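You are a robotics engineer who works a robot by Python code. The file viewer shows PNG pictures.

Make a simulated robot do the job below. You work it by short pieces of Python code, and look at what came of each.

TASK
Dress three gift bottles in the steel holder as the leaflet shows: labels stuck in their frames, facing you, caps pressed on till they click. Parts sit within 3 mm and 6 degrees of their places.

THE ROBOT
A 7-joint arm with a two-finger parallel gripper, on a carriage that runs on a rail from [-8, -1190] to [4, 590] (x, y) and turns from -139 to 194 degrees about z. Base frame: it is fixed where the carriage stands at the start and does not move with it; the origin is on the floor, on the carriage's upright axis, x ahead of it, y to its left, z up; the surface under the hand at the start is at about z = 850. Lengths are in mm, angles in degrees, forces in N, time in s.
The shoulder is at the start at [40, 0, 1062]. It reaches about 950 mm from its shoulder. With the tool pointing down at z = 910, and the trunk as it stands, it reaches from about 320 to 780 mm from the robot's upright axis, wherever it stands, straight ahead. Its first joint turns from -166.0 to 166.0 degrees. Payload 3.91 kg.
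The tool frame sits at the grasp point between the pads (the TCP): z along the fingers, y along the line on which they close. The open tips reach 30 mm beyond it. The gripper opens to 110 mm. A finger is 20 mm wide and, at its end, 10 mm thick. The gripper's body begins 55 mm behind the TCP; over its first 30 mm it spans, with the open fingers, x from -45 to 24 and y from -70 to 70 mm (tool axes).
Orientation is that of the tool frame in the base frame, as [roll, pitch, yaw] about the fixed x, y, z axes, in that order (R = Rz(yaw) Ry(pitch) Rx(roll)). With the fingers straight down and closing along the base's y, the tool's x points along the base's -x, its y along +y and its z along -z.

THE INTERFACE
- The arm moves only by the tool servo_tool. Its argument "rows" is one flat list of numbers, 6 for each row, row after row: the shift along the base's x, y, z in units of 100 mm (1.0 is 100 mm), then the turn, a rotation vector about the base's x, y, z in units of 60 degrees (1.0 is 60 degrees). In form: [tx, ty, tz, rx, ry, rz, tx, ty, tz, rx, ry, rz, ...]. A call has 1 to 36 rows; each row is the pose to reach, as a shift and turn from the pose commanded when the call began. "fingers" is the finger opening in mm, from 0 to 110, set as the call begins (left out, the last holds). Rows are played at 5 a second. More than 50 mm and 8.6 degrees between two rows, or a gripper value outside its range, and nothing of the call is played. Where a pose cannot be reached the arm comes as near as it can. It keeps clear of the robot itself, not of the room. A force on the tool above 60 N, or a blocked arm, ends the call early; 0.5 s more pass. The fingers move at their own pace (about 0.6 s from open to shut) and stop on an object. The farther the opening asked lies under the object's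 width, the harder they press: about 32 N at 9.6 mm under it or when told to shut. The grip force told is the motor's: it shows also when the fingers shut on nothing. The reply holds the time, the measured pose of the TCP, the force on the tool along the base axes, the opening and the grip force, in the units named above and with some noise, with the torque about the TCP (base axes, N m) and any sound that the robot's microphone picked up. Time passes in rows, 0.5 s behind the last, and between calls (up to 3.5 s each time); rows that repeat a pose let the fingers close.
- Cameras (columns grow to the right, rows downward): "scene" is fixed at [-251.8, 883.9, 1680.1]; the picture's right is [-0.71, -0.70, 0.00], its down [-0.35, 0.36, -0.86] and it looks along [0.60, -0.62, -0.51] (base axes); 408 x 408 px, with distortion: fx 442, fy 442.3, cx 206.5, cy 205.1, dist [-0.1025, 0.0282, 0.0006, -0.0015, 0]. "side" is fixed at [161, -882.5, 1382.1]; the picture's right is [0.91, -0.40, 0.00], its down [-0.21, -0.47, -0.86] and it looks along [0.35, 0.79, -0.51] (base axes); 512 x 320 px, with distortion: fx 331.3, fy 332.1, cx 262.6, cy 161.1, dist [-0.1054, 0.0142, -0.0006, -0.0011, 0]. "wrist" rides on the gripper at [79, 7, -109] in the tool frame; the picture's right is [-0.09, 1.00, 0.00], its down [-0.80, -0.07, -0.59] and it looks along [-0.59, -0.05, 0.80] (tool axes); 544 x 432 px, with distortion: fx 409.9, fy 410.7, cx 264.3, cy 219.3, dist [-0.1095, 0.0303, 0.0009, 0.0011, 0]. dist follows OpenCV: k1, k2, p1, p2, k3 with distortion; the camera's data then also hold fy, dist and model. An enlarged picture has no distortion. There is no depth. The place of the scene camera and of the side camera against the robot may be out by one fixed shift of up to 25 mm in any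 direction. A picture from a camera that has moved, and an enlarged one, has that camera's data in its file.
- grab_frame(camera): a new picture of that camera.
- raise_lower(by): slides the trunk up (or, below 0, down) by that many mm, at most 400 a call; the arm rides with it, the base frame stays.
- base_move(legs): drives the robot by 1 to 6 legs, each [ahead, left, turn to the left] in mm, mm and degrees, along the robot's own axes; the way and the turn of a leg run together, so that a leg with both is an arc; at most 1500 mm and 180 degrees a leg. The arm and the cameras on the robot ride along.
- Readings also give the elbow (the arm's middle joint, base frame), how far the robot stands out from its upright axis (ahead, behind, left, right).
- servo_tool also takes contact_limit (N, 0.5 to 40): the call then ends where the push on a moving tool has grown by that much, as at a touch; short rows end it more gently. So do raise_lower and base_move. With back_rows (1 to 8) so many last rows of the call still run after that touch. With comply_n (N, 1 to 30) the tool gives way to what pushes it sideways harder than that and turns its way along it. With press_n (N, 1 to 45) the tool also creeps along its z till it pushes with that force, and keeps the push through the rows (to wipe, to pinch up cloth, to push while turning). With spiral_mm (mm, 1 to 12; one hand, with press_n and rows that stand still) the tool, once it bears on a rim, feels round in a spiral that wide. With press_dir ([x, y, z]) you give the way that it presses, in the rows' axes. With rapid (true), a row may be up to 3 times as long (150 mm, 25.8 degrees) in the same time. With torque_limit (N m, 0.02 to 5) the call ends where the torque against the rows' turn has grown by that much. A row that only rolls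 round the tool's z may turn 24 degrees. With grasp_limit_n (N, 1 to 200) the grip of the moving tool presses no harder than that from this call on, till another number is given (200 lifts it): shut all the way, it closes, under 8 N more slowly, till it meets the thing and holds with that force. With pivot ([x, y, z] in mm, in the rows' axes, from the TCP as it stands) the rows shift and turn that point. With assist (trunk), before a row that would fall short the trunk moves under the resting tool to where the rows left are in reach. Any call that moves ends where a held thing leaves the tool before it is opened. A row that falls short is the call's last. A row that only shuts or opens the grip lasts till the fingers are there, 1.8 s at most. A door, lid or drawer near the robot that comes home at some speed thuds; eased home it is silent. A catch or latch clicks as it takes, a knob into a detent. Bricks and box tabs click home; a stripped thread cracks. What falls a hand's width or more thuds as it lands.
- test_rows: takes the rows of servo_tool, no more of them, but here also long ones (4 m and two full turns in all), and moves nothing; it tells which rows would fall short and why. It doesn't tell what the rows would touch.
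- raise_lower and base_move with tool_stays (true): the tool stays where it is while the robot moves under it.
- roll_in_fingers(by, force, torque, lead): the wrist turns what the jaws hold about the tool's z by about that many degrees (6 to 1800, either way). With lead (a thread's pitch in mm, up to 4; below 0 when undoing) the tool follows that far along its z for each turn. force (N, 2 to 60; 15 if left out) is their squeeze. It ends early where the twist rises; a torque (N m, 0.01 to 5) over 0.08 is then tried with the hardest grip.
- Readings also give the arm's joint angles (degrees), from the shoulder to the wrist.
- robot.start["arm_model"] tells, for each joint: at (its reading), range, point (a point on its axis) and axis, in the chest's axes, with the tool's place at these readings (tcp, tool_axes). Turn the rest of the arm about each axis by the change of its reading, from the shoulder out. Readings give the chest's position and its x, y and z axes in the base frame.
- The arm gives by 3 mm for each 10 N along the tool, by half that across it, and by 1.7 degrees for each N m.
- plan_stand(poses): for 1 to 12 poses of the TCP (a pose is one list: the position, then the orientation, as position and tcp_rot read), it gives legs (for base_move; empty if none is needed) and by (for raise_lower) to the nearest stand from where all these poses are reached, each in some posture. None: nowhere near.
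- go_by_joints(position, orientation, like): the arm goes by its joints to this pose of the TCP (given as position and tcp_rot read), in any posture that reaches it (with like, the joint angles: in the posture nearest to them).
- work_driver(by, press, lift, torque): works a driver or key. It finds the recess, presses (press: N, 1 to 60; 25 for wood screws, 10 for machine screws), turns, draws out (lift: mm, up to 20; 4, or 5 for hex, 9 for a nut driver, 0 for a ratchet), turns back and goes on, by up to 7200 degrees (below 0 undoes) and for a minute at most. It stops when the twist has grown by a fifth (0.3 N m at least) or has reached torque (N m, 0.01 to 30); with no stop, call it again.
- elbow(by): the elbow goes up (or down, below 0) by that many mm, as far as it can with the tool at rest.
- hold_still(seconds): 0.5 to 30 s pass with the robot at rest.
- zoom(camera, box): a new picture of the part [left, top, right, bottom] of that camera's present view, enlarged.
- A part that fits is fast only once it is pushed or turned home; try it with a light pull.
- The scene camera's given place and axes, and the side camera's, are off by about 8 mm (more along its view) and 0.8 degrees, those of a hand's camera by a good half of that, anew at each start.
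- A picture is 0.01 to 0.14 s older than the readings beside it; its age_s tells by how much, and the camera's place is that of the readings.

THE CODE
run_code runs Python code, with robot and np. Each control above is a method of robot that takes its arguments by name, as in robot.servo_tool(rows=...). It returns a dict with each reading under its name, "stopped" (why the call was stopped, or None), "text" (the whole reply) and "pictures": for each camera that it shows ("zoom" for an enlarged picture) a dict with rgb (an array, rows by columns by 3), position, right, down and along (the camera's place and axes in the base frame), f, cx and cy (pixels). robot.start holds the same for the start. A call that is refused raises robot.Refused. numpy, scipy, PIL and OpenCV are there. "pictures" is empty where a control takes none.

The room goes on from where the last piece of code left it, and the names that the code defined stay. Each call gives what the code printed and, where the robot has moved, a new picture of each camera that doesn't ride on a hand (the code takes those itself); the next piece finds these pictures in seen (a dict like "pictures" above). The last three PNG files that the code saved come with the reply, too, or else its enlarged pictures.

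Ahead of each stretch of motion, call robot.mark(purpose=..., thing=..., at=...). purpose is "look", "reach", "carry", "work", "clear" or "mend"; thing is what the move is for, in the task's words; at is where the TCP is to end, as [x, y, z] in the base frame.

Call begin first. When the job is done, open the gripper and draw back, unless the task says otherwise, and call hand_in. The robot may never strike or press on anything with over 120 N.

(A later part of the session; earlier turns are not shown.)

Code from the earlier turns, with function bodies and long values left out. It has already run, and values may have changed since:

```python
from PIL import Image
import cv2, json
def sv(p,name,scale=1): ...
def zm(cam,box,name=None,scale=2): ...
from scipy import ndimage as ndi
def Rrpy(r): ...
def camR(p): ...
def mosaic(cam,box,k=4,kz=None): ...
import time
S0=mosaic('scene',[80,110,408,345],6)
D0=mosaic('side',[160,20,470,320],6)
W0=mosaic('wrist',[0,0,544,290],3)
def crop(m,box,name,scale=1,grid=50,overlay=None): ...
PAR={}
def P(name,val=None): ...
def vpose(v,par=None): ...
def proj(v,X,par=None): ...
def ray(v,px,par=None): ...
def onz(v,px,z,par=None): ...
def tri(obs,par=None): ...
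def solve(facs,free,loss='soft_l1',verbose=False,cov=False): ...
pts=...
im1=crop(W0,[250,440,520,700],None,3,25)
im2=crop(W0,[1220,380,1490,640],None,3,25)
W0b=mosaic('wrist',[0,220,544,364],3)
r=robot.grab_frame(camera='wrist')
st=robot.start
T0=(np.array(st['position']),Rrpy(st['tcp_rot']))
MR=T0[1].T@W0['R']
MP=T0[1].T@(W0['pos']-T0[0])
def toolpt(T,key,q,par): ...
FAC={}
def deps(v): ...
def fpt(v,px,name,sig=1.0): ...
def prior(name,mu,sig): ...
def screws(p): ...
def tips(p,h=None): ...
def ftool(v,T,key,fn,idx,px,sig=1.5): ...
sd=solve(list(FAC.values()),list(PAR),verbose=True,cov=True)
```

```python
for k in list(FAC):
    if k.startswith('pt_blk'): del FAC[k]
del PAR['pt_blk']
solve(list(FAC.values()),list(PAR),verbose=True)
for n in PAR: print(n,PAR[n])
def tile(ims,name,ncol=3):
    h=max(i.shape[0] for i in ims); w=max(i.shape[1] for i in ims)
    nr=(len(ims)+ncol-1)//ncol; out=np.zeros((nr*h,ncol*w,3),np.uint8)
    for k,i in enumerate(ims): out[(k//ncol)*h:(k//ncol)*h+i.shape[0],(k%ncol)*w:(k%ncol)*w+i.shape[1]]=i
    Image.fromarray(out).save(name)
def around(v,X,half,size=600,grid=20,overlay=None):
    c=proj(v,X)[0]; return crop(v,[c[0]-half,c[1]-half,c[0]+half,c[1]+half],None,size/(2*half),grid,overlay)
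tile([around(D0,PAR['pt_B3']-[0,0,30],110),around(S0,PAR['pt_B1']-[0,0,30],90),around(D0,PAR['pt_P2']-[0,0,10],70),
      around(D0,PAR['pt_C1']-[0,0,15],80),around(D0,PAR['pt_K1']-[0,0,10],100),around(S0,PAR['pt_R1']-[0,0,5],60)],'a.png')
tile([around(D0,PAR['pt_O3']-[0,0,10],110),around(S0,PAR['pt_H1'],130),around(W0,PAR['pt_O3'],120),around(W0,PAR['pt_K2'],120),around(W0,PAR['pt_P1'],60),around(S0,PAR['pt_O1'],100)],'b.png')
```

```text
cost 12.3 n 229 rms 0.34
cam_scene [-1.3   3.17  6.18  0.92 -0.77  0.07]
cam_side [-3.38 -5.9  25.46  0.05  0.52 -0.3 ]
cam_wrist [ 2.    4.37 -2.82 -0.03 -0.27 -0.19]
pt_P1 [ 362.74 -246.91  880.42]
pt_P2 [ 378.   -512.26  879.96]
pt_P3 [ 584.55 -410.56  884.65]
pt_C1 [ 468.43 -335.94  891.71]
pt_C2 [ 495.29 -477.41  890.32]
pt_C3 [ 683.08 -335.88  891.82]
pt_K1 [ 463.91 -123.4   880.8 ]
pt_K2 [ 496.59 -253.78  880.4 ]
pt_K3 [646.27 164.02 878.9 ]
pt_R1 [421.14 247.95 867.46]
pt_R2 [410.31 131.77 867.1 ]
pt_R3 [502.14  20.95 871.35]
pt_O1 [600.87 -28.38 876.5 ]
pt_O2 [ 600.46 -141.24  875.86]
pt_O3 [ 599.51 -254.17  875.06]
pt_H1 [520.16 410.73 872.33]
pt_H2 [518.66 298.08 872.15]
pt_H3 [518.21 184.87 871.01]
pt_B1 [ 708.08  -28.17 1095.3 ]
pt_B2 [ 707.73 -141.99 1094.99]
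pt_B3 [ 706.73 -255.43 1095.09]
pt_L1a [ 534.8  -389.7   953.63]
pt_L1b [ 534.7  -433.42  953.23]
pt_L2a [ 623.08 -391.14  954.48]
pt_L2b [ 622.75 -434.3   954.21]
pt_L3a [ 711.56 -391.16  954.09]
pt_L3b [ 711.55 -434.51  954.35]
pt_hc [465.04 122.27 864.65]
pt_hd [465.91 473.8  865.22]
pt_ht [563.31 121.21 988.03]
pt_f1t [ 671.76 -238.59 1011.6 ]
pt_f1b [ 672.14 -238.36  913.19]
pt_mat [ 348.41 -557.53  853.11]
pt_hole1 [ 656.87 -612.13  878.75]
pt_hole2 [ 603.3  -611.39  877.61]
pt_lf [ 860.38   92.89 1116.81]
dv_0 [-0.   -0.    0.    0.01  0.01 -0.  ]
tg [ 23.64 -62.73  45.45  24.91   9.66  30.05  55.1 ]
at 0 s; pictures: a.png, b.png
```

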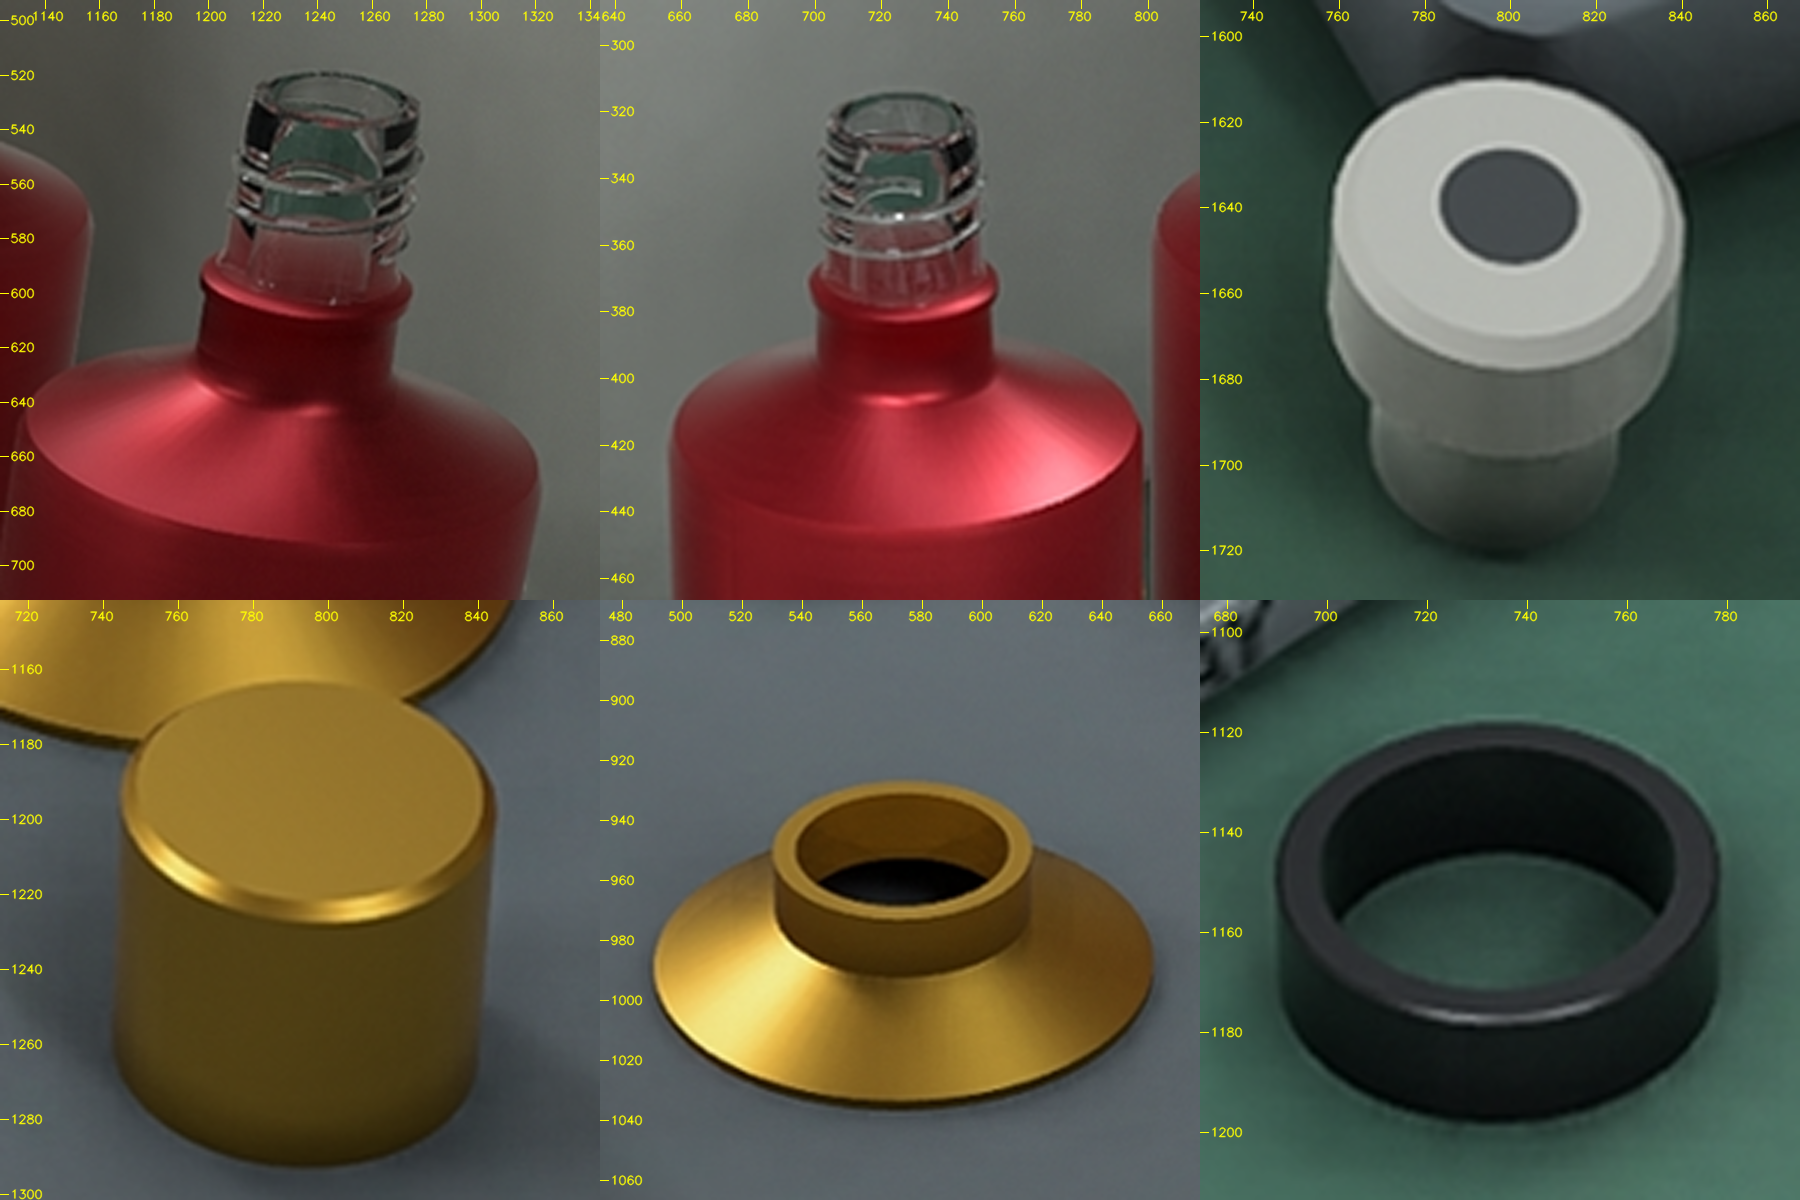

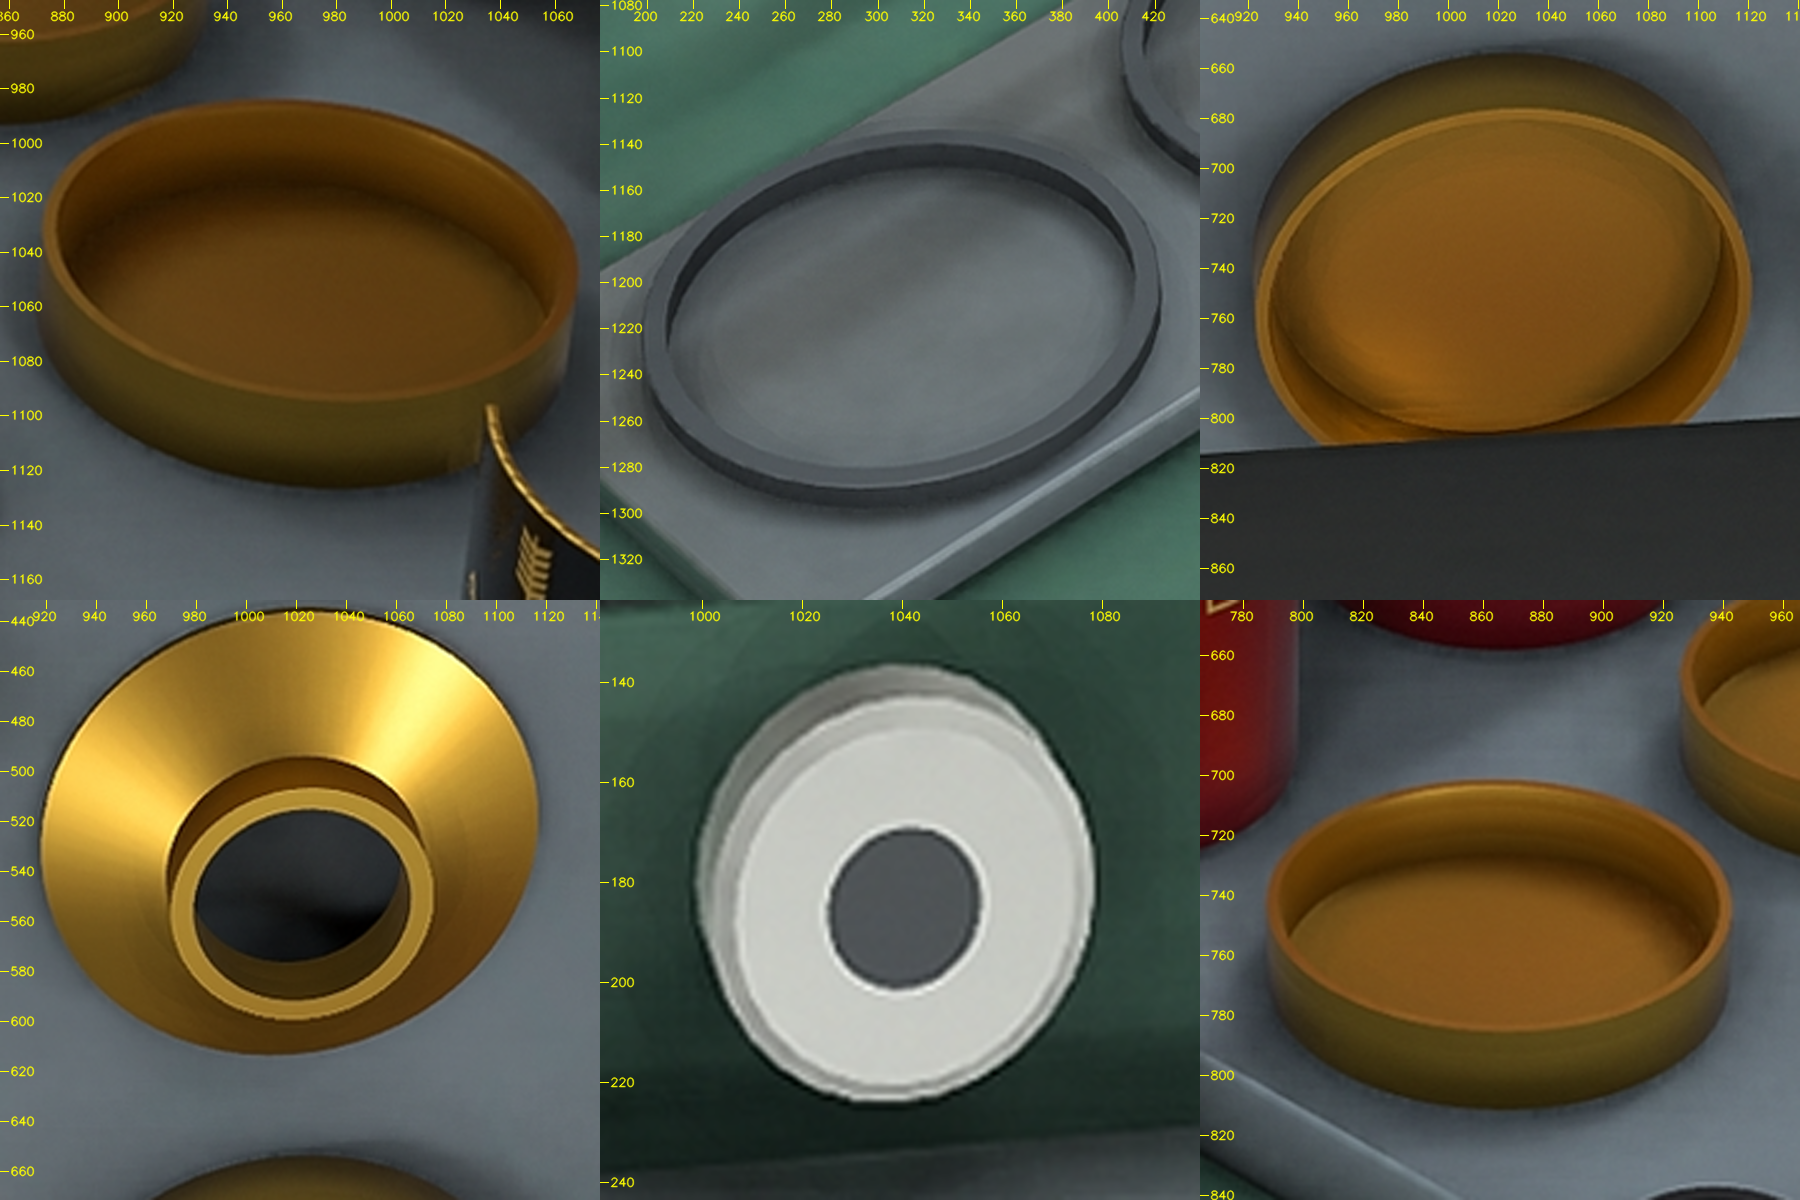

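```python
def prep(v):
    if 'sm' not in v: v['sm']=cv2.GaussianBlur(np.sqrt(v['rgb'].astype(np.float32)+4)*16,(0,0),0.9)
    return v['sm']
def samp(v,q):
    im=prep(v); sh=q.shape[:-1]; q=q.reshape(-1,2)
    return np.stack([ndi.map_coordinates(im[...,c],[q[:,1],q[:,0]],order=1,mode='nearest') for c in range(3)],-1).reshape(sh+(3,))
def snap(v,q,n,w,thr=2.5):
    s=np.arange(-w-1,w+1.01,0.25); t=np.stack([-n[:,1],n[:,0]],1)
    pr=sum(samp(v,q[:,None,:]+s[None,:,None]*n[:,None,:]+k*t[:,None,:]) for k in (-1,0,1))/3
    g=np.linalg.norm(pr[:,4:]-pr[:,:-4],axis=2); ss=s[2:-2]
    out=[];H,W=v['rgb'].shape[:2]
    for i in range(len(q)):
        if not(3<q[i,0]<W-4 and 3<q[i,1]<H-4): continue
        gi=g[i]; pk=[j for j in range(1,len(gi)-1) if gi[j]>=gi[j-1] and gi[j]>gi[j+1] and gi[j]>thr]
        if not pk: continue
        j=max(pk,key=lambda j:gi[j]*np.exp(-0.5*(ss[j]/w)**2))
        d=0.5*(gi[j-1]-gi[j+1])/(gi[j-1]-2*gi[j]+gi[j+1]-1e-9)
        out.append(q[i]+(ss[j]+0.25*d)*n[i])
    return np.array(out).reshape(-1,2)
def circ(c,r,a): return np.stack([c[0]+r*np.cos(a),c[1]+r*np.sin(a),np.full(len(a),c[2])],1)
def arc(v,c,vis,n=60):
    o,_=vpose(v); a0=np.arctan2(o[1]-c[1],o[0]-c[0])
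    if vis=='all': return a0+np.linspace(0,2*np.pi,n,endpoint=False)
    if vis=='near': return a0+np.radians(np.linspace(-70,70,n//2))
    if vis=='far': return a0+np.pi+np.radians(np.linspace(-85,85,n//2))
    if vis=='wide': return a0+np.radians(np.linspace(-120,120,n*2//3))
    return a0+np.radians(np.linspace(vis[0],vis[1],n//2))
def cedges(v,c,r,vis,w,n=60,mask=None):
    a=arc(v,c,vis,n); q=proj(v,circ(c,r,a)); q2=proj(v,circ(c,r,a+1e-3)); t=q2-q; t/=np.linalg.norm(t,axis=1)[:,None]
    nn=np.stack([t[:,1],-t[:,0]],1)
    if mask is not None: k=mask(q); q=q[k]; nn=nn[k]
    if len(q)==0: return np.zeros((0,2))
    return snap(v,q,nn,w)
def cres(v,E,c,r,p):
    X=onz(v,np.vstack([E,E+[.5,0],E+[0,.5]]),c[2],p); rho=np.hypot(X[:,0]-c[0],X[:,1]-c[1]).reshape(3,-1)
    g=np.hypot(rho[1]-rho[0],rho[2]-rho[0])*2
    return (rho[0]-r)/g
P('zs',[853.5,856.5,865])  # mat, tray floor, holder plate
P('dP',[5,27,13.2,25.5,15,10]); P('dC',[17.3,35,19,33.3]); P('dK',[20,16.7,24,13,38.5,1]); P('dR',[19.5,16,14]); P('dO',[42,39.7,19.5]); P('dH',[48,44,6])
CIR={'P':[(lambda d:(d[0],d[1]),'all'),(lambda d:(d[2],d[3]),'all'),(lambda d:(d[2],d[4]),'near'),(lambda d:(d[5],0),'near')],
'C':[(lambda d:(d[0],d[1]),'all'),(lambda d:(d[2],d[3]),'near'),(lambda d:(d[2],0),'near')],
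'K':[(lambda d:(d[0],d[2]),'all'),(lambda d:(d[1],d[2]),'all'),(lambda d:(d[0],d[3]),'near'),(lambda d:(d[4],d[5]),'wide')],
'R':[(lambda d:(d[0],d[2]),'all'),(lambda d:(d[1],d[2]),'all'),(lambda d:(d[0],0),'near')],
'O':[(lambda d:(d[0],d[2]),'all'),(lambda d:(d[1],d[2]),'all'),(lambda d:(d[0],0),'near')],
'H':[(lambda d:(d[0],d[2]),'all'),(lambda d:(d[1],d[2]),'all'),(lambda d:(d[0],0),'near'),(lambda d:(d[1],0),(120,240))]}
SURF={'P1':0,'P2':0,'P3':1,'C1':1,'C2':1,'C3':1,'K1':1,'K2':1,'K3':0,'R1':0,'R2':0,'R3':1,'O1':1,'O2':1,'O3':1,'H1':2,'H2':2,'H3':2}
for n in SURF:
    P(n,PAR['pt_'+n][:2]); del PAR['pt_'+n]
    for k in list(FAC):
        if k.startswith('pt_'+n): del FAC[k]
def ocirc(n,i,p):
    r,h=CIR[n[0]][i][0](p['d'+n[0]]); return np.array([p[n][0],p[n][1],p['zs'][SURF[n]]+h]),r
EDG={}
def addobj(vn,v,n,w,idx=None,sig=1.5,mask=None,minn=8):
    for i,(fn,vis) in enumerate(CIR[n[0]]):
        key='c_%s_%s_%d'%(vn,n,i); FAC.pop(key,None); EDG.pop(key,None)
        if idx is not None and i not in idx: continue
        c,r=ocirc(n,i,PAR); E=cedges(v,c,r,vis,w,mask=mask)
        if len(E)<minn: continue
        EDG[key]=(v,E)
        FAC[key]=((lambda p,E=E,i=i:cres(v,E,*ocirc(n,i,p),p)/sig),deps(v)+[n,'d'+n[0],'zs'])
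def ov(v,n):
    out=[]
    for i,(fn,vis) in enumerate(CIR[n[0]]):
        c,r=ocirc(n,i,PAR); out.append((proj(v,circ(c,r,arc(v,c,vis,40))),(255,0,255)))
    return out
def showobjs(lst,name,size=400,ncol=5):
    ims=[]
    for v,n in lst:
        q=np.vstack([a for a,_ in ov(v,n)]); c=(q.max(0)+q.min(0))/2; h=int((q.max(0)-q.min(0)).max()*0.6)
        im=crop(v,[c[0]-h,c[1]-h,c[0]+h,c[1]+h],None,size/(2*h),0,ov(v,n)); cv2.putText(im,n+' '+v['cam'],(5,15),0,.5,(255,255,0),1); ims.append(im)
    tile(ims,name,ncol)
LST=[('S0',S0,n,None) for n in SURF]+[('D0',D0,n,None) for n in SURF if n not in('C3','H2')]+[('W0',W0,n,None) for n in ('P1','P2','C1','K2','O3')]
showobjs([(S0,n) for n in ('P1','C1','K1','R1','O1','H1')]+[(D0,n) for n in ('P2','C1','K1','R2','O3','H3')]+[(W0,n) for n in ('P1','P2','C1','K2','O3')],'a.png',330,6)
```

```text
at 0 s; pictures: a.png
```

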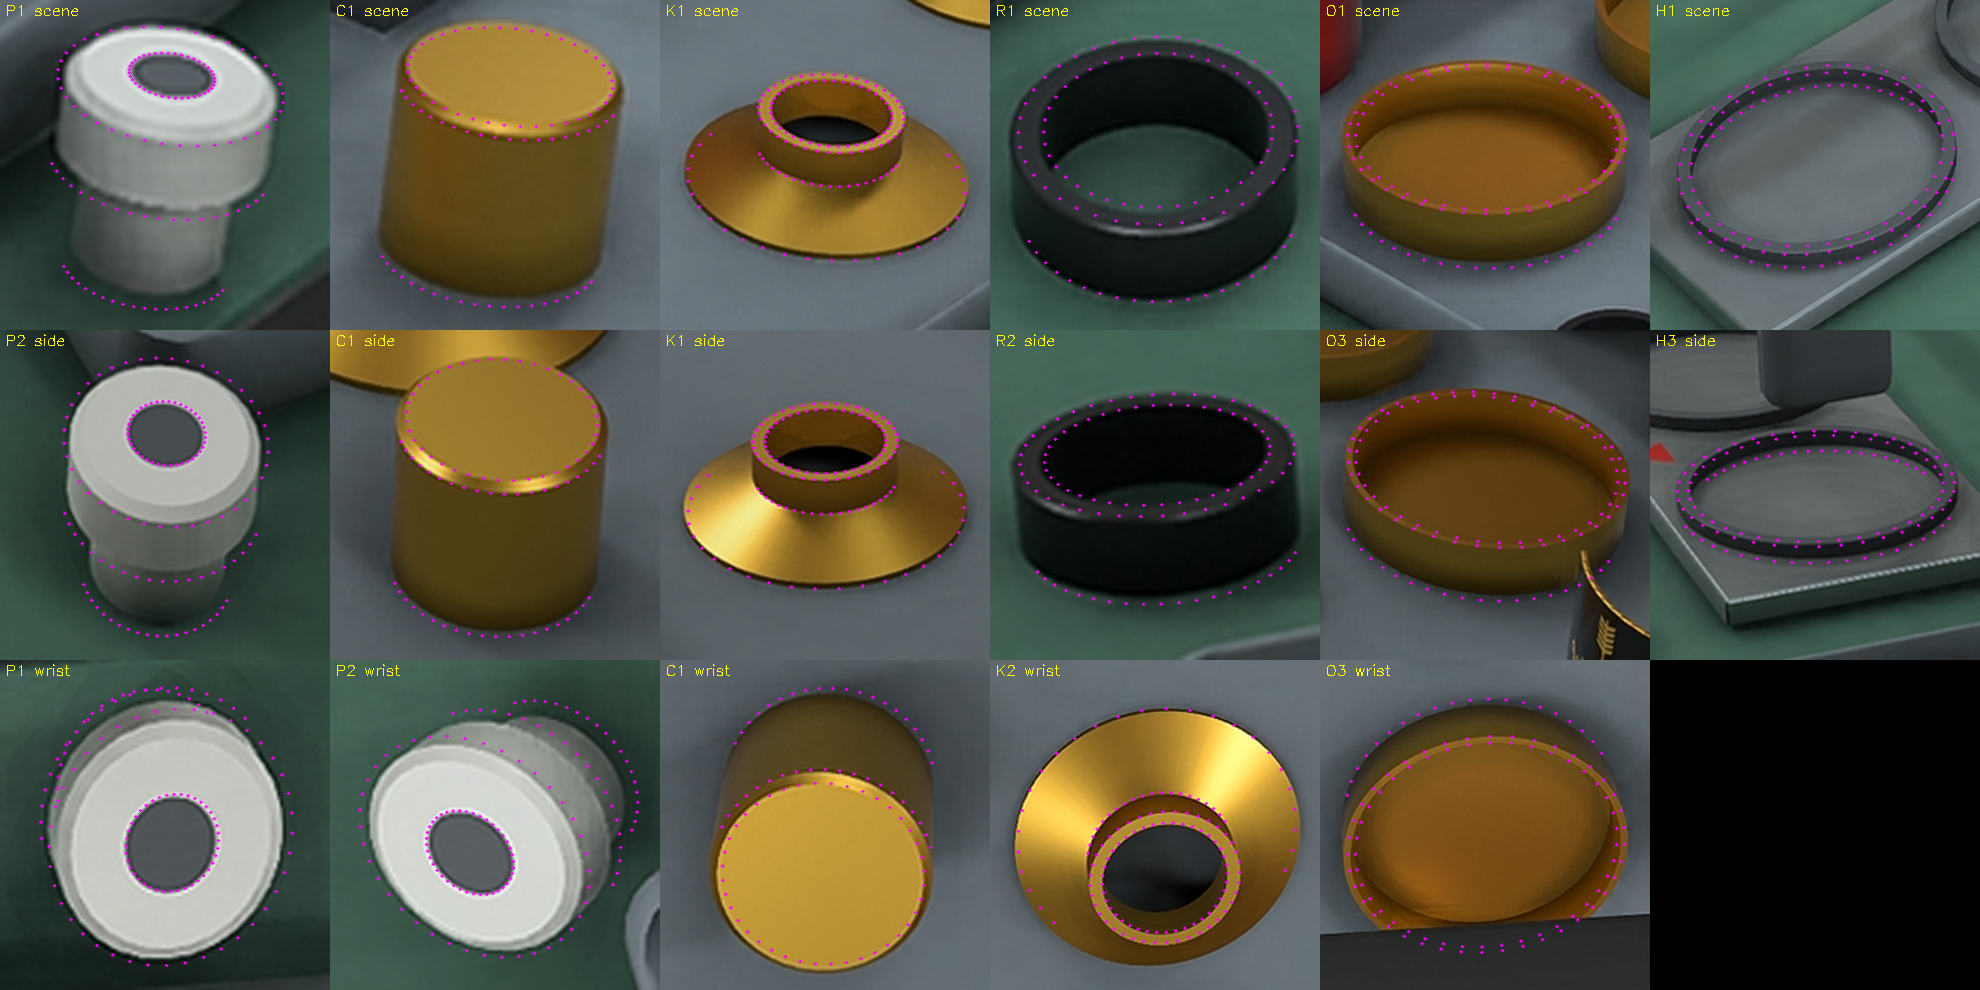

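```python
P('zs',[854.5,857.5,866]);P('dP',[4.7,26,12.5,24.7,15,9]); P('dC',[17.5,34,19,32.5]); P('dK',[20,16.7,23,12,38.5,0.8]); P('dR',[19.5,16,13]); P('dO',[42,39.9,18.5]); P('dH',[48,44,5])
def bodymask(v):
    if v['cam']!='wrist': return None
    # keep pixels above the housing edge
    def m(q):
        x=(q[:,0]-v['cx'])/v['f']; y=(q[:,1]-v['cy'])/v['f']
        return y<0.0935-0.0615*x-0.008
    return m
for w in (3,2,1.5):
    for vn,v,n,idx in LST: addobj(vn,v,n,w,idx,mask=bodymask(v))
    t=time.time(); sd=solve(list(FAC.values()),list(PAR),verbose=True,cov=True); print(time.time()-t)
for n in PAR: print(n,PAR[n],sd[n])
showobjs([(S0,n) for n in ('P1','C1','K1','R1','O1','H1')]+[(D0,n) for n in ('P2','C1','K1','R2','O3','H3')]+[(W0,n) for n in ('P1','P2','C1','K2','O3')],'a.png',330,6)
```

```text
cost 1286.1 n 6299 rms 0.71
3.7978196144104004
cost 650.5 n 6243 rms 0.49
3.3772363662719727
cost 322.8 n 6155 rms 0.34
3.398216724395752
cam_scene [-3.7  -0.39  7.18  0.72 -0.62 -0.14] [3.64 1.54 8.28 0.03 0.1  0.06]
cam_side [-2.93 -7.67 25.74 -0.13  0.44 -0.08] [1.32 0.92 3.71 0.02 0.1  0.06]
cam_wrist [ 2.1   5.32 -2.72  0.31 -0.31 -0.22] [0.15 0.41 0.95 0.09 0.08 0.06]
pt_B1 [ 707.71  -28.79 1093.14] [2.57 2.08 1.01]
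pt_B2 [ 707.27 -142.52 1092.97] [2.53 1.56 1.02]
pt_B3 [ 706.19 -255.84 1093.2 ] [2.51 1.19 0.98]
pt_L1a [ 533.52 -389.94  952.74] [1.47 0.89 1.62]
pt_L1b [ 533.41 -433.62  952.4 ] [1.48 1.07 1.61]
pt_L2a [ 621.81 -391.51  953.25] [2.04 1.14 1.65]
pt_L2b [ 621.46 -434.63  953.03] [2.05 1.27 1.66]
pt_L3a [ 710.25 -391.58  952.4 ] [2.57 1.24 1.67]
pt_L3b [ 710.21 -434.9   952.72] [2.6  1.38 1.69]
pt_hc [463.75 121.4  863.68] [1.45 2.81 2.17]
pt_hd [464.96 472.77 863.76] [2.01 4.89 2.26]
pt_ht [562.61 120.4  986.51] [1.88 2.82 1.49]
pt_f1t [ 670.84 -239.08 1009.91] [2.31 1.19 1.35]
pt_f1b [ 670.73 -238.94  911.53] [2.32 1.19 1.89]
pt_mat [ 346.49 -557.81  853.37] [0.9  2.06 2.66]
pt_hole1 [ 655.14 -612.41  877.58] [2.36 2.12 2.12]
pt_hole2 [ 601.58 -611.63  876.73] [2.04 2.09 2.13]
pt_lf [ 860.14   92.17 1113.7 ] [3.53 2.83 0.97]
dv_0 [-0.   -0.    0.   -0.03  0.03 -0.  ] [0.3  0.3  0.3  0.06 0.08 0.08]
tg [ 23.14 -62.91  45.44  24.91   9.64  30.05  55.12] [0.29 0.68 0.31 0.18 0.16 0.4  0.28]
zs [854.33 858.13 865.72] [2.09 2.07 2.03]
dP [ 4.82 26.16 12.31 24.67 15.3   8.49] [0.04 0.19 0.08 0.18 0.15 0.09]
dC [17.69 33.51 19.35 32.17] [0.12 0.23 0.14 0.23]
dK [20.14 16.6  21.98 11.2  39.32  1.42] [0.13 0.11 0.16 0.13 0.25 0.11]
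dR [20.05 16.05 12.14] [0.14 0.11 0.11]
dO [42.77 40.93 16.72] [0.27 0.26 0.13]
dH [48.44 43.96  5.56] [0.31 0.28 0.1 ]
P1 [ 361.1  -247.41] [0.48 0.55]
P2 [ 376.31 -512.47] [0.68 1.37]
P3 [ 582.57 -411.24] [1.69 0.94]
C1 [ 466.94 -336.66] [0.99 0.55]
C2 [ 493.58 -477.65] [1.2  1.21]
C3 [ 681.52 -337.11] [2.29 0.89]
K1 [ 462.36 -124.05] [1.02 1.22]
K2 [ 495.02 -254.17] [1.15 0.63]
K3 [645.23 163.14] [2.24 2.99]
R1 [419.58 248.24] [1.3  3.45]
R2 [408.72 131.47] [1.09 2.73]
R3 [500.55  20.52] [1.34 2.08]
O1 [599.72 -28.45] [1.85 1.85]
O2 [ 599.06 -141.56] [1.79 1.23]
O3 [ 598.39 -254.66] [1.77 0.76]
H1 [518.53 409.98] [1.9  4.46]
H2 [517.72 296.91] [1.74 3.76]
H3 [517.18 183.75] [1.59 3.07]
at 0 s; pictures: a.png
```

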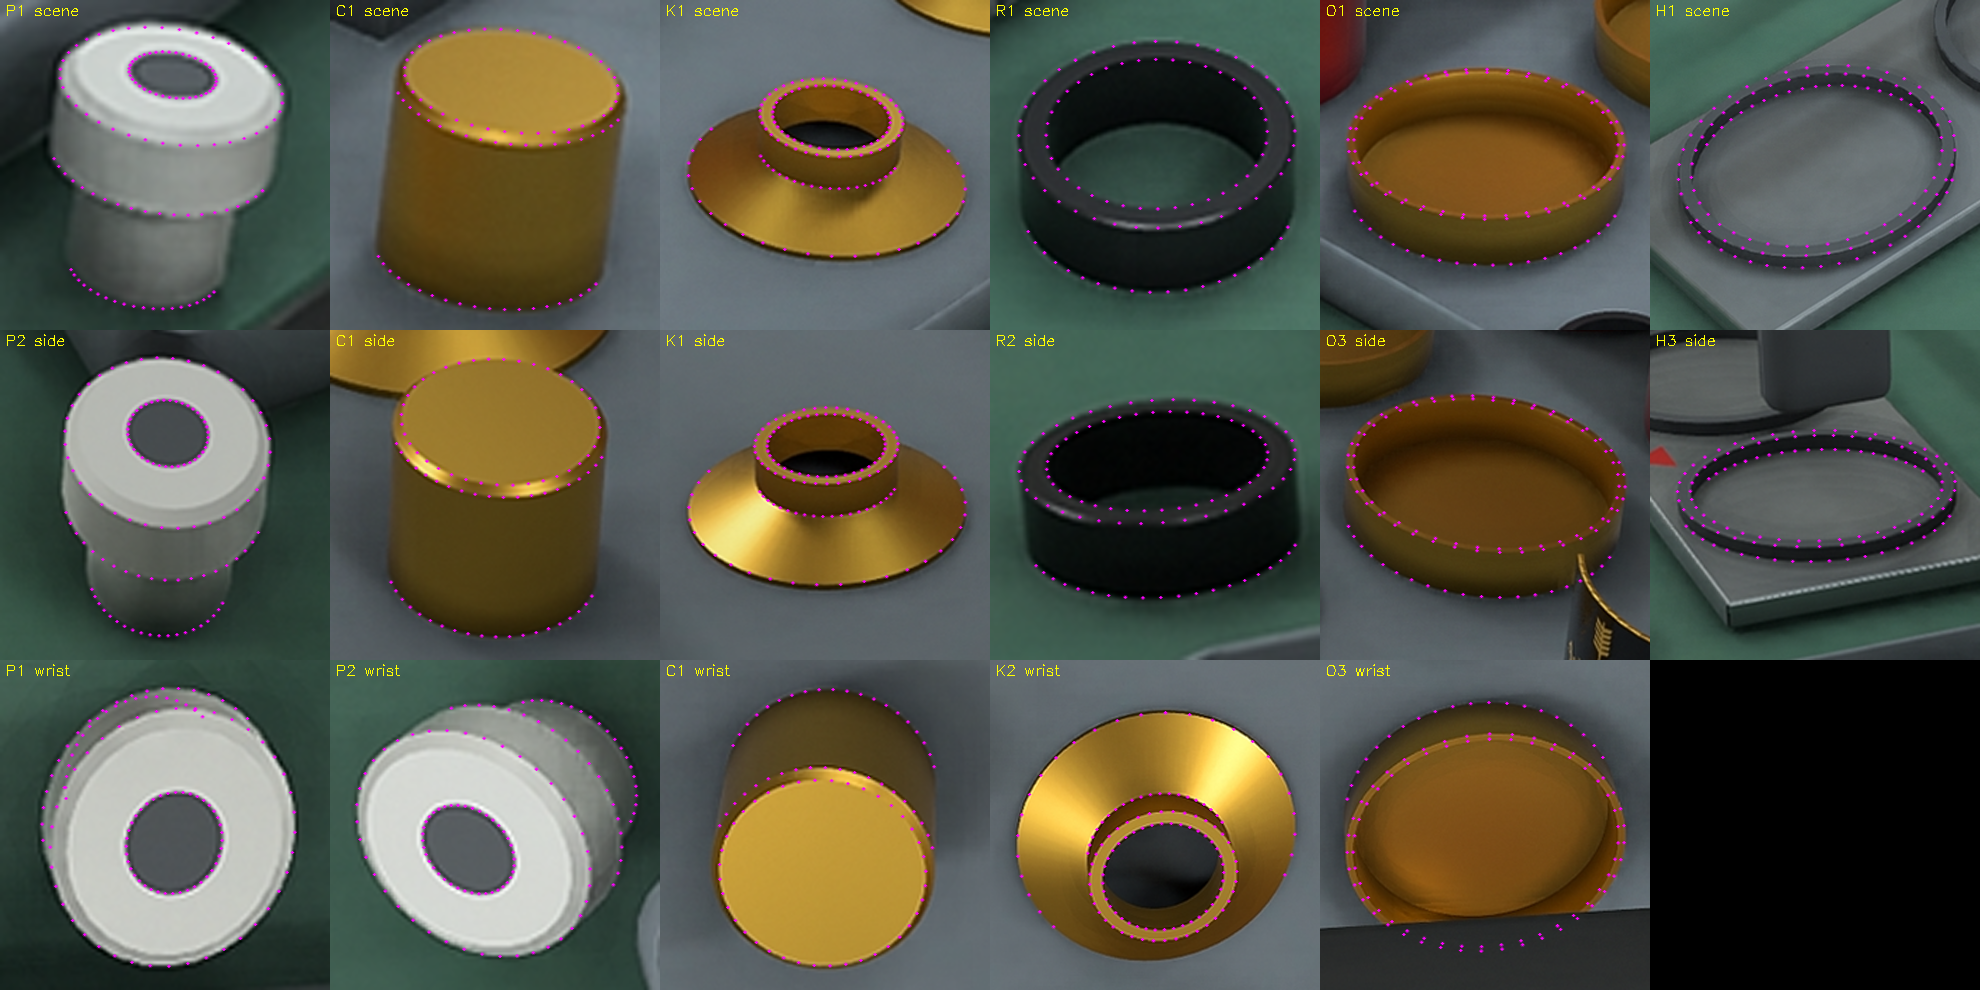

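```python
for n in ('B1','B2','B3'):
    P(n,PAR['pt_'+n][:2]); SURF[n]=1; del PAR['pt_'+n]
    for k in list(FAC):
        if k.startswith('pt_'+n): del FAC[k]
P('dB',[38.5,188,14.7,209,12.3,235,36,13.8,197])
CIR['B']=[(lambda d:(d[0],d[1]),'near'),(lambda d:(d[2],d[3]),'near'),(lambda d:(d[4],d[5]),'far'),(lambda d:(d[6],0.5),'near'),(lambda d:(d[7],d[8]),'near')]
showobjs([(v,n) for v in (S0,D0) for n in ('B1','B2','B3')],'a.png',660,3)
zs1=zm('scene',[0,0,408,130],'b.png',3)
zs2=zm('side',[300,0,512,132],'c.png',2)
```

```text
at 0 s; pictures: a.png, b.png, c.png
```

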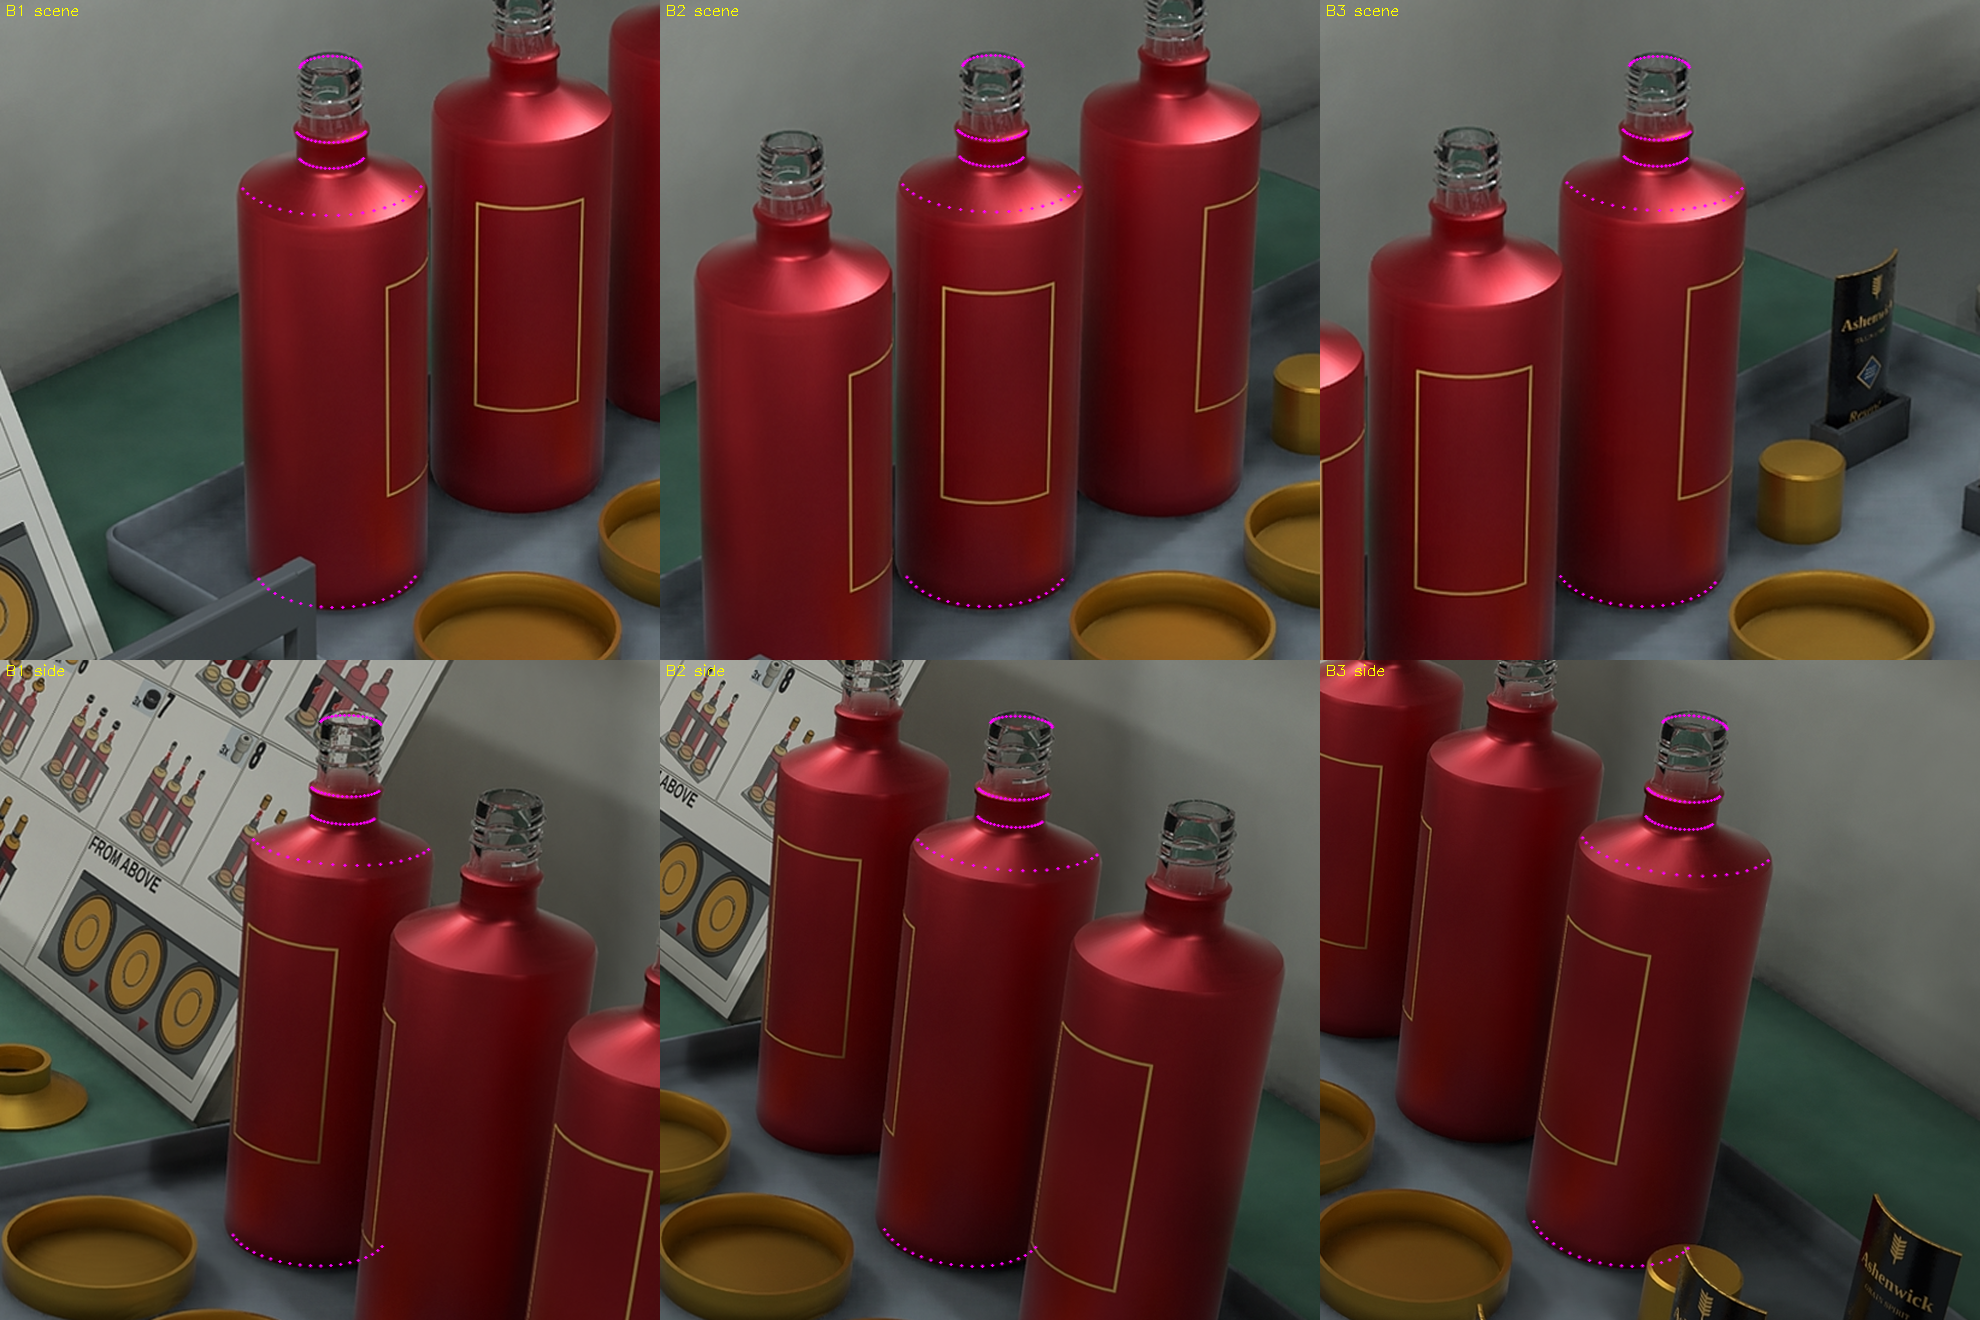

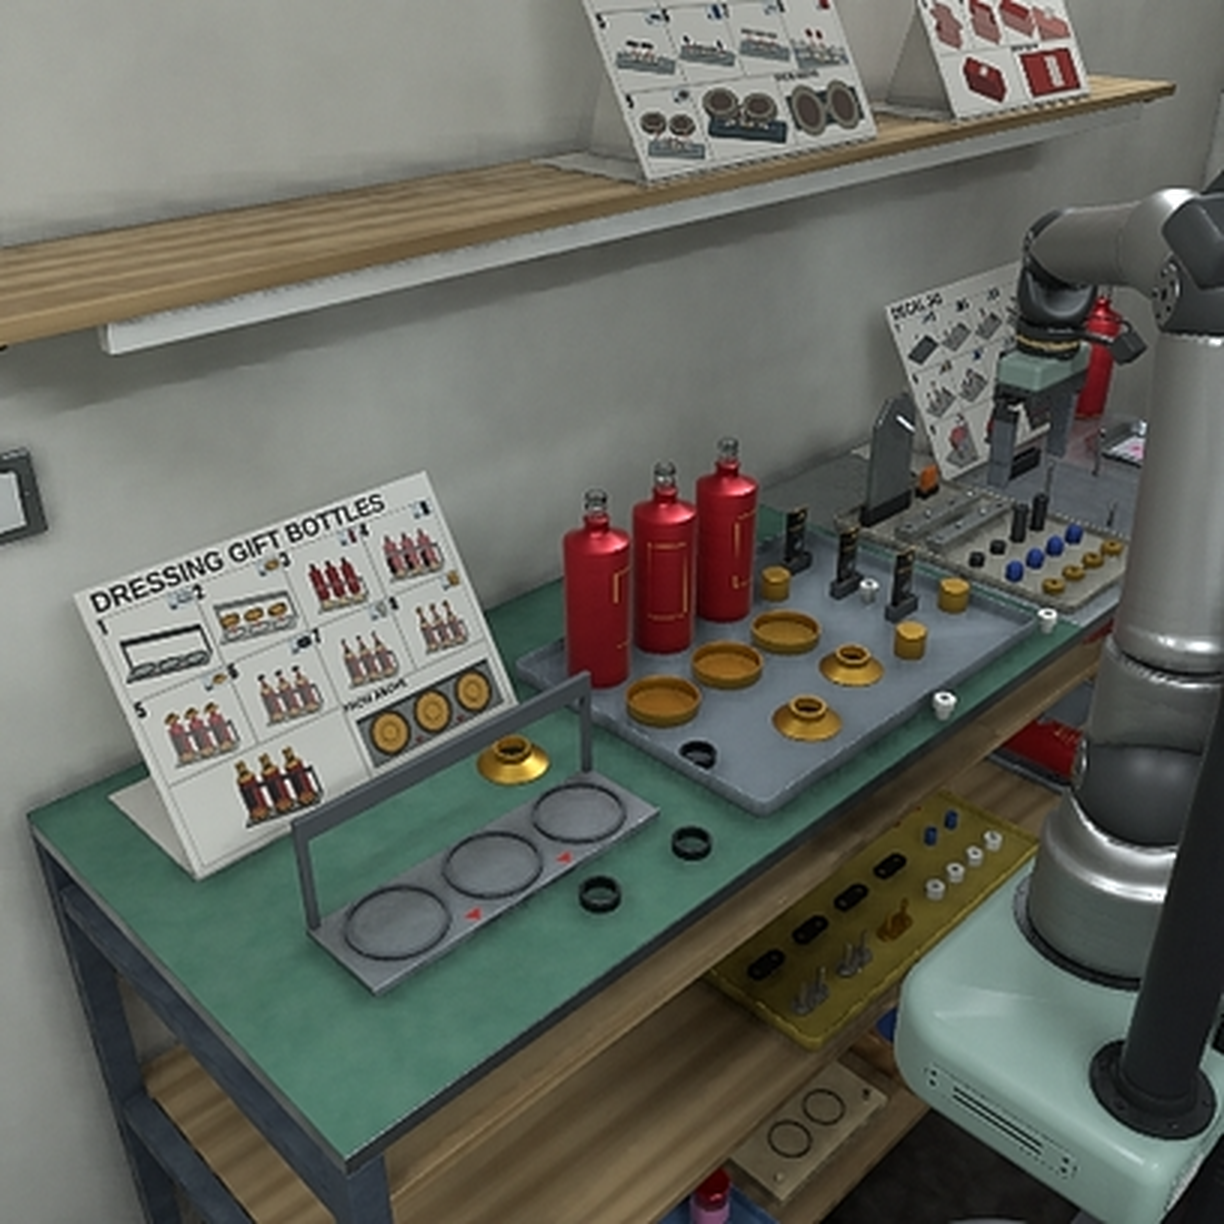

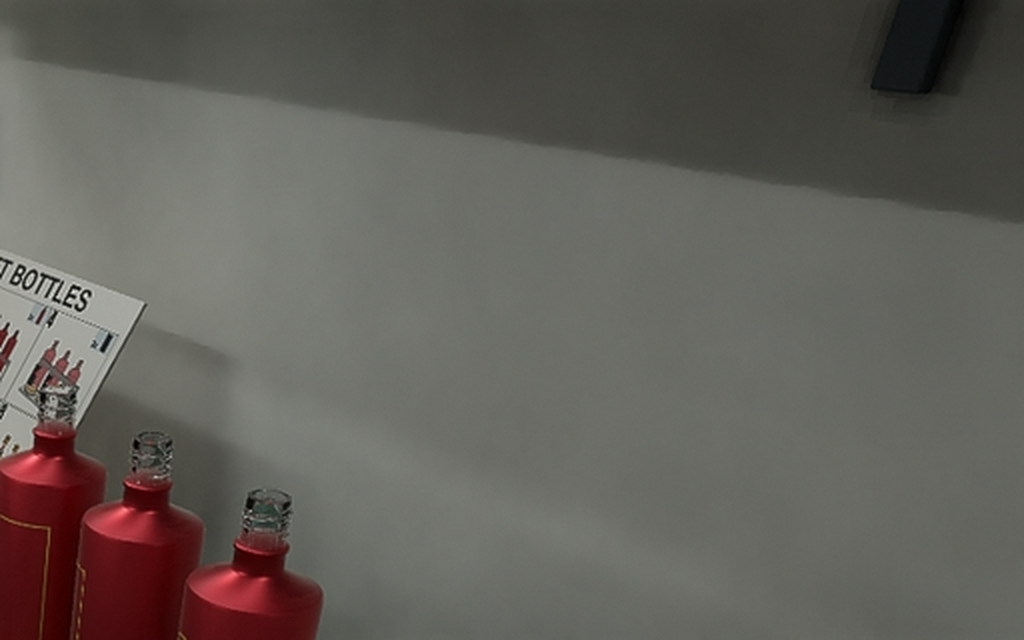

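```python
def asview(z,cam): return dict(cam=cam,rgb=np.asarray(z['rgb']),f=z['f'],cx=z['cx'],cy=z['cy'],pos=np.array(z['position'],float),R=camR(z))
V=asview(zs1,'scene')
print('mat corners',onz(V,np.array([(28,815),(345,1160),(560,580)])/3,854))
def onx(v,px,x):
    o,d=ray(v,px); return o+d*((x-o[0])/d[:,0])[:,None]
xw=onz(V,np.array([(560,580)])/3,854)[0,0]+5
sb=onx(V,np.array([(0,248),(300,200),(540,158)])/3,xw); print('shelf back',sb)
zsf=sb[:,2].mean()
sf=onz(V,np.array([(0,318),(600,205),(1175,86)])/3,zsf); print('shelf front',sf)
print('lower edge',onx(V,np.array([(0,345),(1175,96),(112,355),(600,245),(1140,118)])/3,sf[:,0].mean()))
print('lamp if 40 behind',onx(V,np.array([(112,355),(600,245),(1140,118)])/3,sf[:,0].mean()+40))
print('leaflet',onz(V,np.array([(196,880),(110,795)])/3,854), onx(V,np.array([(75,593)])/3,860))

# frames
def cylpt(xy,r,a,z): return np.stack([xy[0]+r*np.cos(a),xy[1]+r*np.sin(a),z+0*a],1)
def goldness(v):
    if 'gold' not in v:
        im=v['rgb'].astype(np.float32); v['gold']=cv2.GaussianBlur(im[...,1]-0.8*im[...,2],(0,0),0.8)
    return v['gold']
def ridge(v,q,n,w,thr=8):
    s=np.arange(-w,w+.01,.25); g=goldness(v); out=[];H,W=g.shape
    for qi,ni in zip(q,n):
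        if not(3<qi[0]<W-4 and 3<qi[1]<H-4): continue
        pp=qi+s[:,None]*ni; pr=ndi.map_coordinates(g,[pp[:,1],pp[:,0]],order=1); j=pr.argmax(); base=np.percentile(pr,20)
        if j<2 or j>len(s)-3 or pr[j]-base<thr: continue
        wt=np.clip(pr-(base+pr[j])/2,0,None); out.append(qi+ni*(wt@s/wt.sum()))
    return np.array(out).reshape(-1,2)
P('dF',[39.3,38,53.4,151.8]) # radius, half angle, bottom, top (above bottle base)
P('fB1',[205]);P('fB2',[143]);P('fB3',[193])
def bbase(n,p): return np.array([p[n][0],p[n][1],p['zs'][SURF[n]]])
def fline(n,k,u,p):
    d=p['dF']; b=bbase(n,p); a0=p['f'+n][0]
    if k in(0,1): return cylpt(b,d[0],np.radians(a0+(-d[1],d[1])[k])+0*u,b[2]+d[2]+(d[3]-d[2])*u)
    return cylpt(b,d[0],np.radians(a0+d[1]*(2*u-1)),b[2]+d[k]+0*u)
def curvefac(v,fn,u,finder,w,sig,names,keep=None):
    """fn(u,p)->3D pts; returns factor of normal distances"""
    X=fn(u,PAR)
    if keep is not None: u=u[keep(X)]
    if len(u)<3: return None,None
    q=proj(v,fn(u,PAR)); t=proj(v,fn(u+1e-3,PAR))-q; t/=np.linalg.norm(t,axis=1)[:,None]; nn=np.stack([t[:,1],-t[:,0]],1)
    E=[];U=[];N=[]
    for i in range(len(u)):
        e=finder(v,q[i:i+1],nn[i:i+1],w)
        if len(e): E.append(e[0]);U.append(u[i]);N.append(nn[i])
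    if len(E)<3: return None,None
    E=np.array(E);U=np.array(U);N=np.array(N)
    return ((lambda p:np.sum((proj(v,fn(U,p),p)-E)*N,1)/sig),deps(v)+names),E
def addframe(vn,v,n,w,sig=1.2,mask=None):
    o,_=vpose(v); b=bbase(n,PAR)
    def keep(X):
        nr=X[:,:2]-b[:2]; nr/=np.linalg.norm(nr,axis=1)[:,None]; d=o[:2]-X[:,:2]; d/=np.linalg.norm(d,axis=1)[:,None]
        k=np.sum(nr*d,1)>0.3
        if mask is not None: k&=mask(proj(v,X))
        return k
    for k in range(4):
        key='f_%s_%s_%d'%(vn,n,k); FAC.pop(key,None)
        f,E=curvefac(v,lambda u,p,k=k:fline(n,k,u,p),np.linspace(.08,.92,14),ridge,w,sig,[n,'f'+n,'dF','zs'],keep)
        if f: FAC[key]=f; EDG[key]=(v,E)
def ovf(v,n): return [(proj(v,fline(n,k,np.linspace(0,1,12),PAR)),(0,255,255)) for k in range(4)]
def cylhit(v,px,b,r):
    o,d=ray(v,px); d=d[0]; a=d[:2]@d[:2]; bb=2*d[:2]@(o[:2]-b[:2]); c=(o[:2]-b[:2])@(o[:2]-b[:2])-r*r
    t=(-bb-np.sqrt(max(bb*bb-4*a*c,0)))/(2*a); X=o+t*d; return round(np.degrees(np.arctan2(X[1]-b[1],X[0]-b[0]))%360,1),round(X[2],1)
for n,v,px in [('B1',S0,(769,490)),('B1',D0,(942,573)),('B1',D0,(868,552)),('B2',S0,(836,428)),('B2',S0,(915,425)),('B2',D0,(990,634)),('B3',S0,(1024,370)),('B3',D0,(1203,758)),('B3',D0,(1170,960))]:
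    print(n,v['cam'],cylhit(v,px,PAR[n],39.3))
```

```text
mat corners [[ 930.98  578.32  854.  ]
 [ 348.8   583.97  854.  ]
 [ 925.01 -166.23  854.  ]]
shelf back [[ 930.01  471.51 1415.96]
 [ 930.01  168.87 1413.33]
 [ 930.01 -158.5  1414.5 ]]
shelf front [[  719.15   556.85  1414.6 ]
 [  688.99   -22.4   1414.6 ]
 [  684.36 -1309.19  1414.6 ]]
lower edge [[  697.5    568.67  1401.86]
 [  697.5  -1347.92  1395.  ]
 [  697.5    489.78  1376.54]
 [  697.5    -30.08  1372.91]
 [  697.5  -1231.71  1372.8 ]]
lamp if 40 behind [[  737.5    473.13  1363.79]
 [  737.5    -68.8   1360.01]
 [  737.5  -1321.44  1359.9 ]]
leaflet [[715.33 505.54 854.  ]
 [902.91 502.55 854.  ]] [[ 860.    502.97 1113.67]]
B1 scene (np.float64(171.0), np.float64(1010.0))
B1 side (np.float64(240.6), np.float64(1010.0))
B1 side (np.float64(171.4), np.float64(1010.1))
B2 scene (np.float64(105.1), np.float64(1009.5))
B2 scene (np.float64(176.0), np.float64(1009.1))
B2 side (np.float64(174.5), np.float64(1010.2))
B3 scene (np.float64(154.4), np.float64(1010.2))
B3 side (np.float64(224.9), np.float64(1010.2))
B3 side (np.float64(225.1), np.float64(911.9))
at 0 s; pictures: none, as the robot has not moved
```

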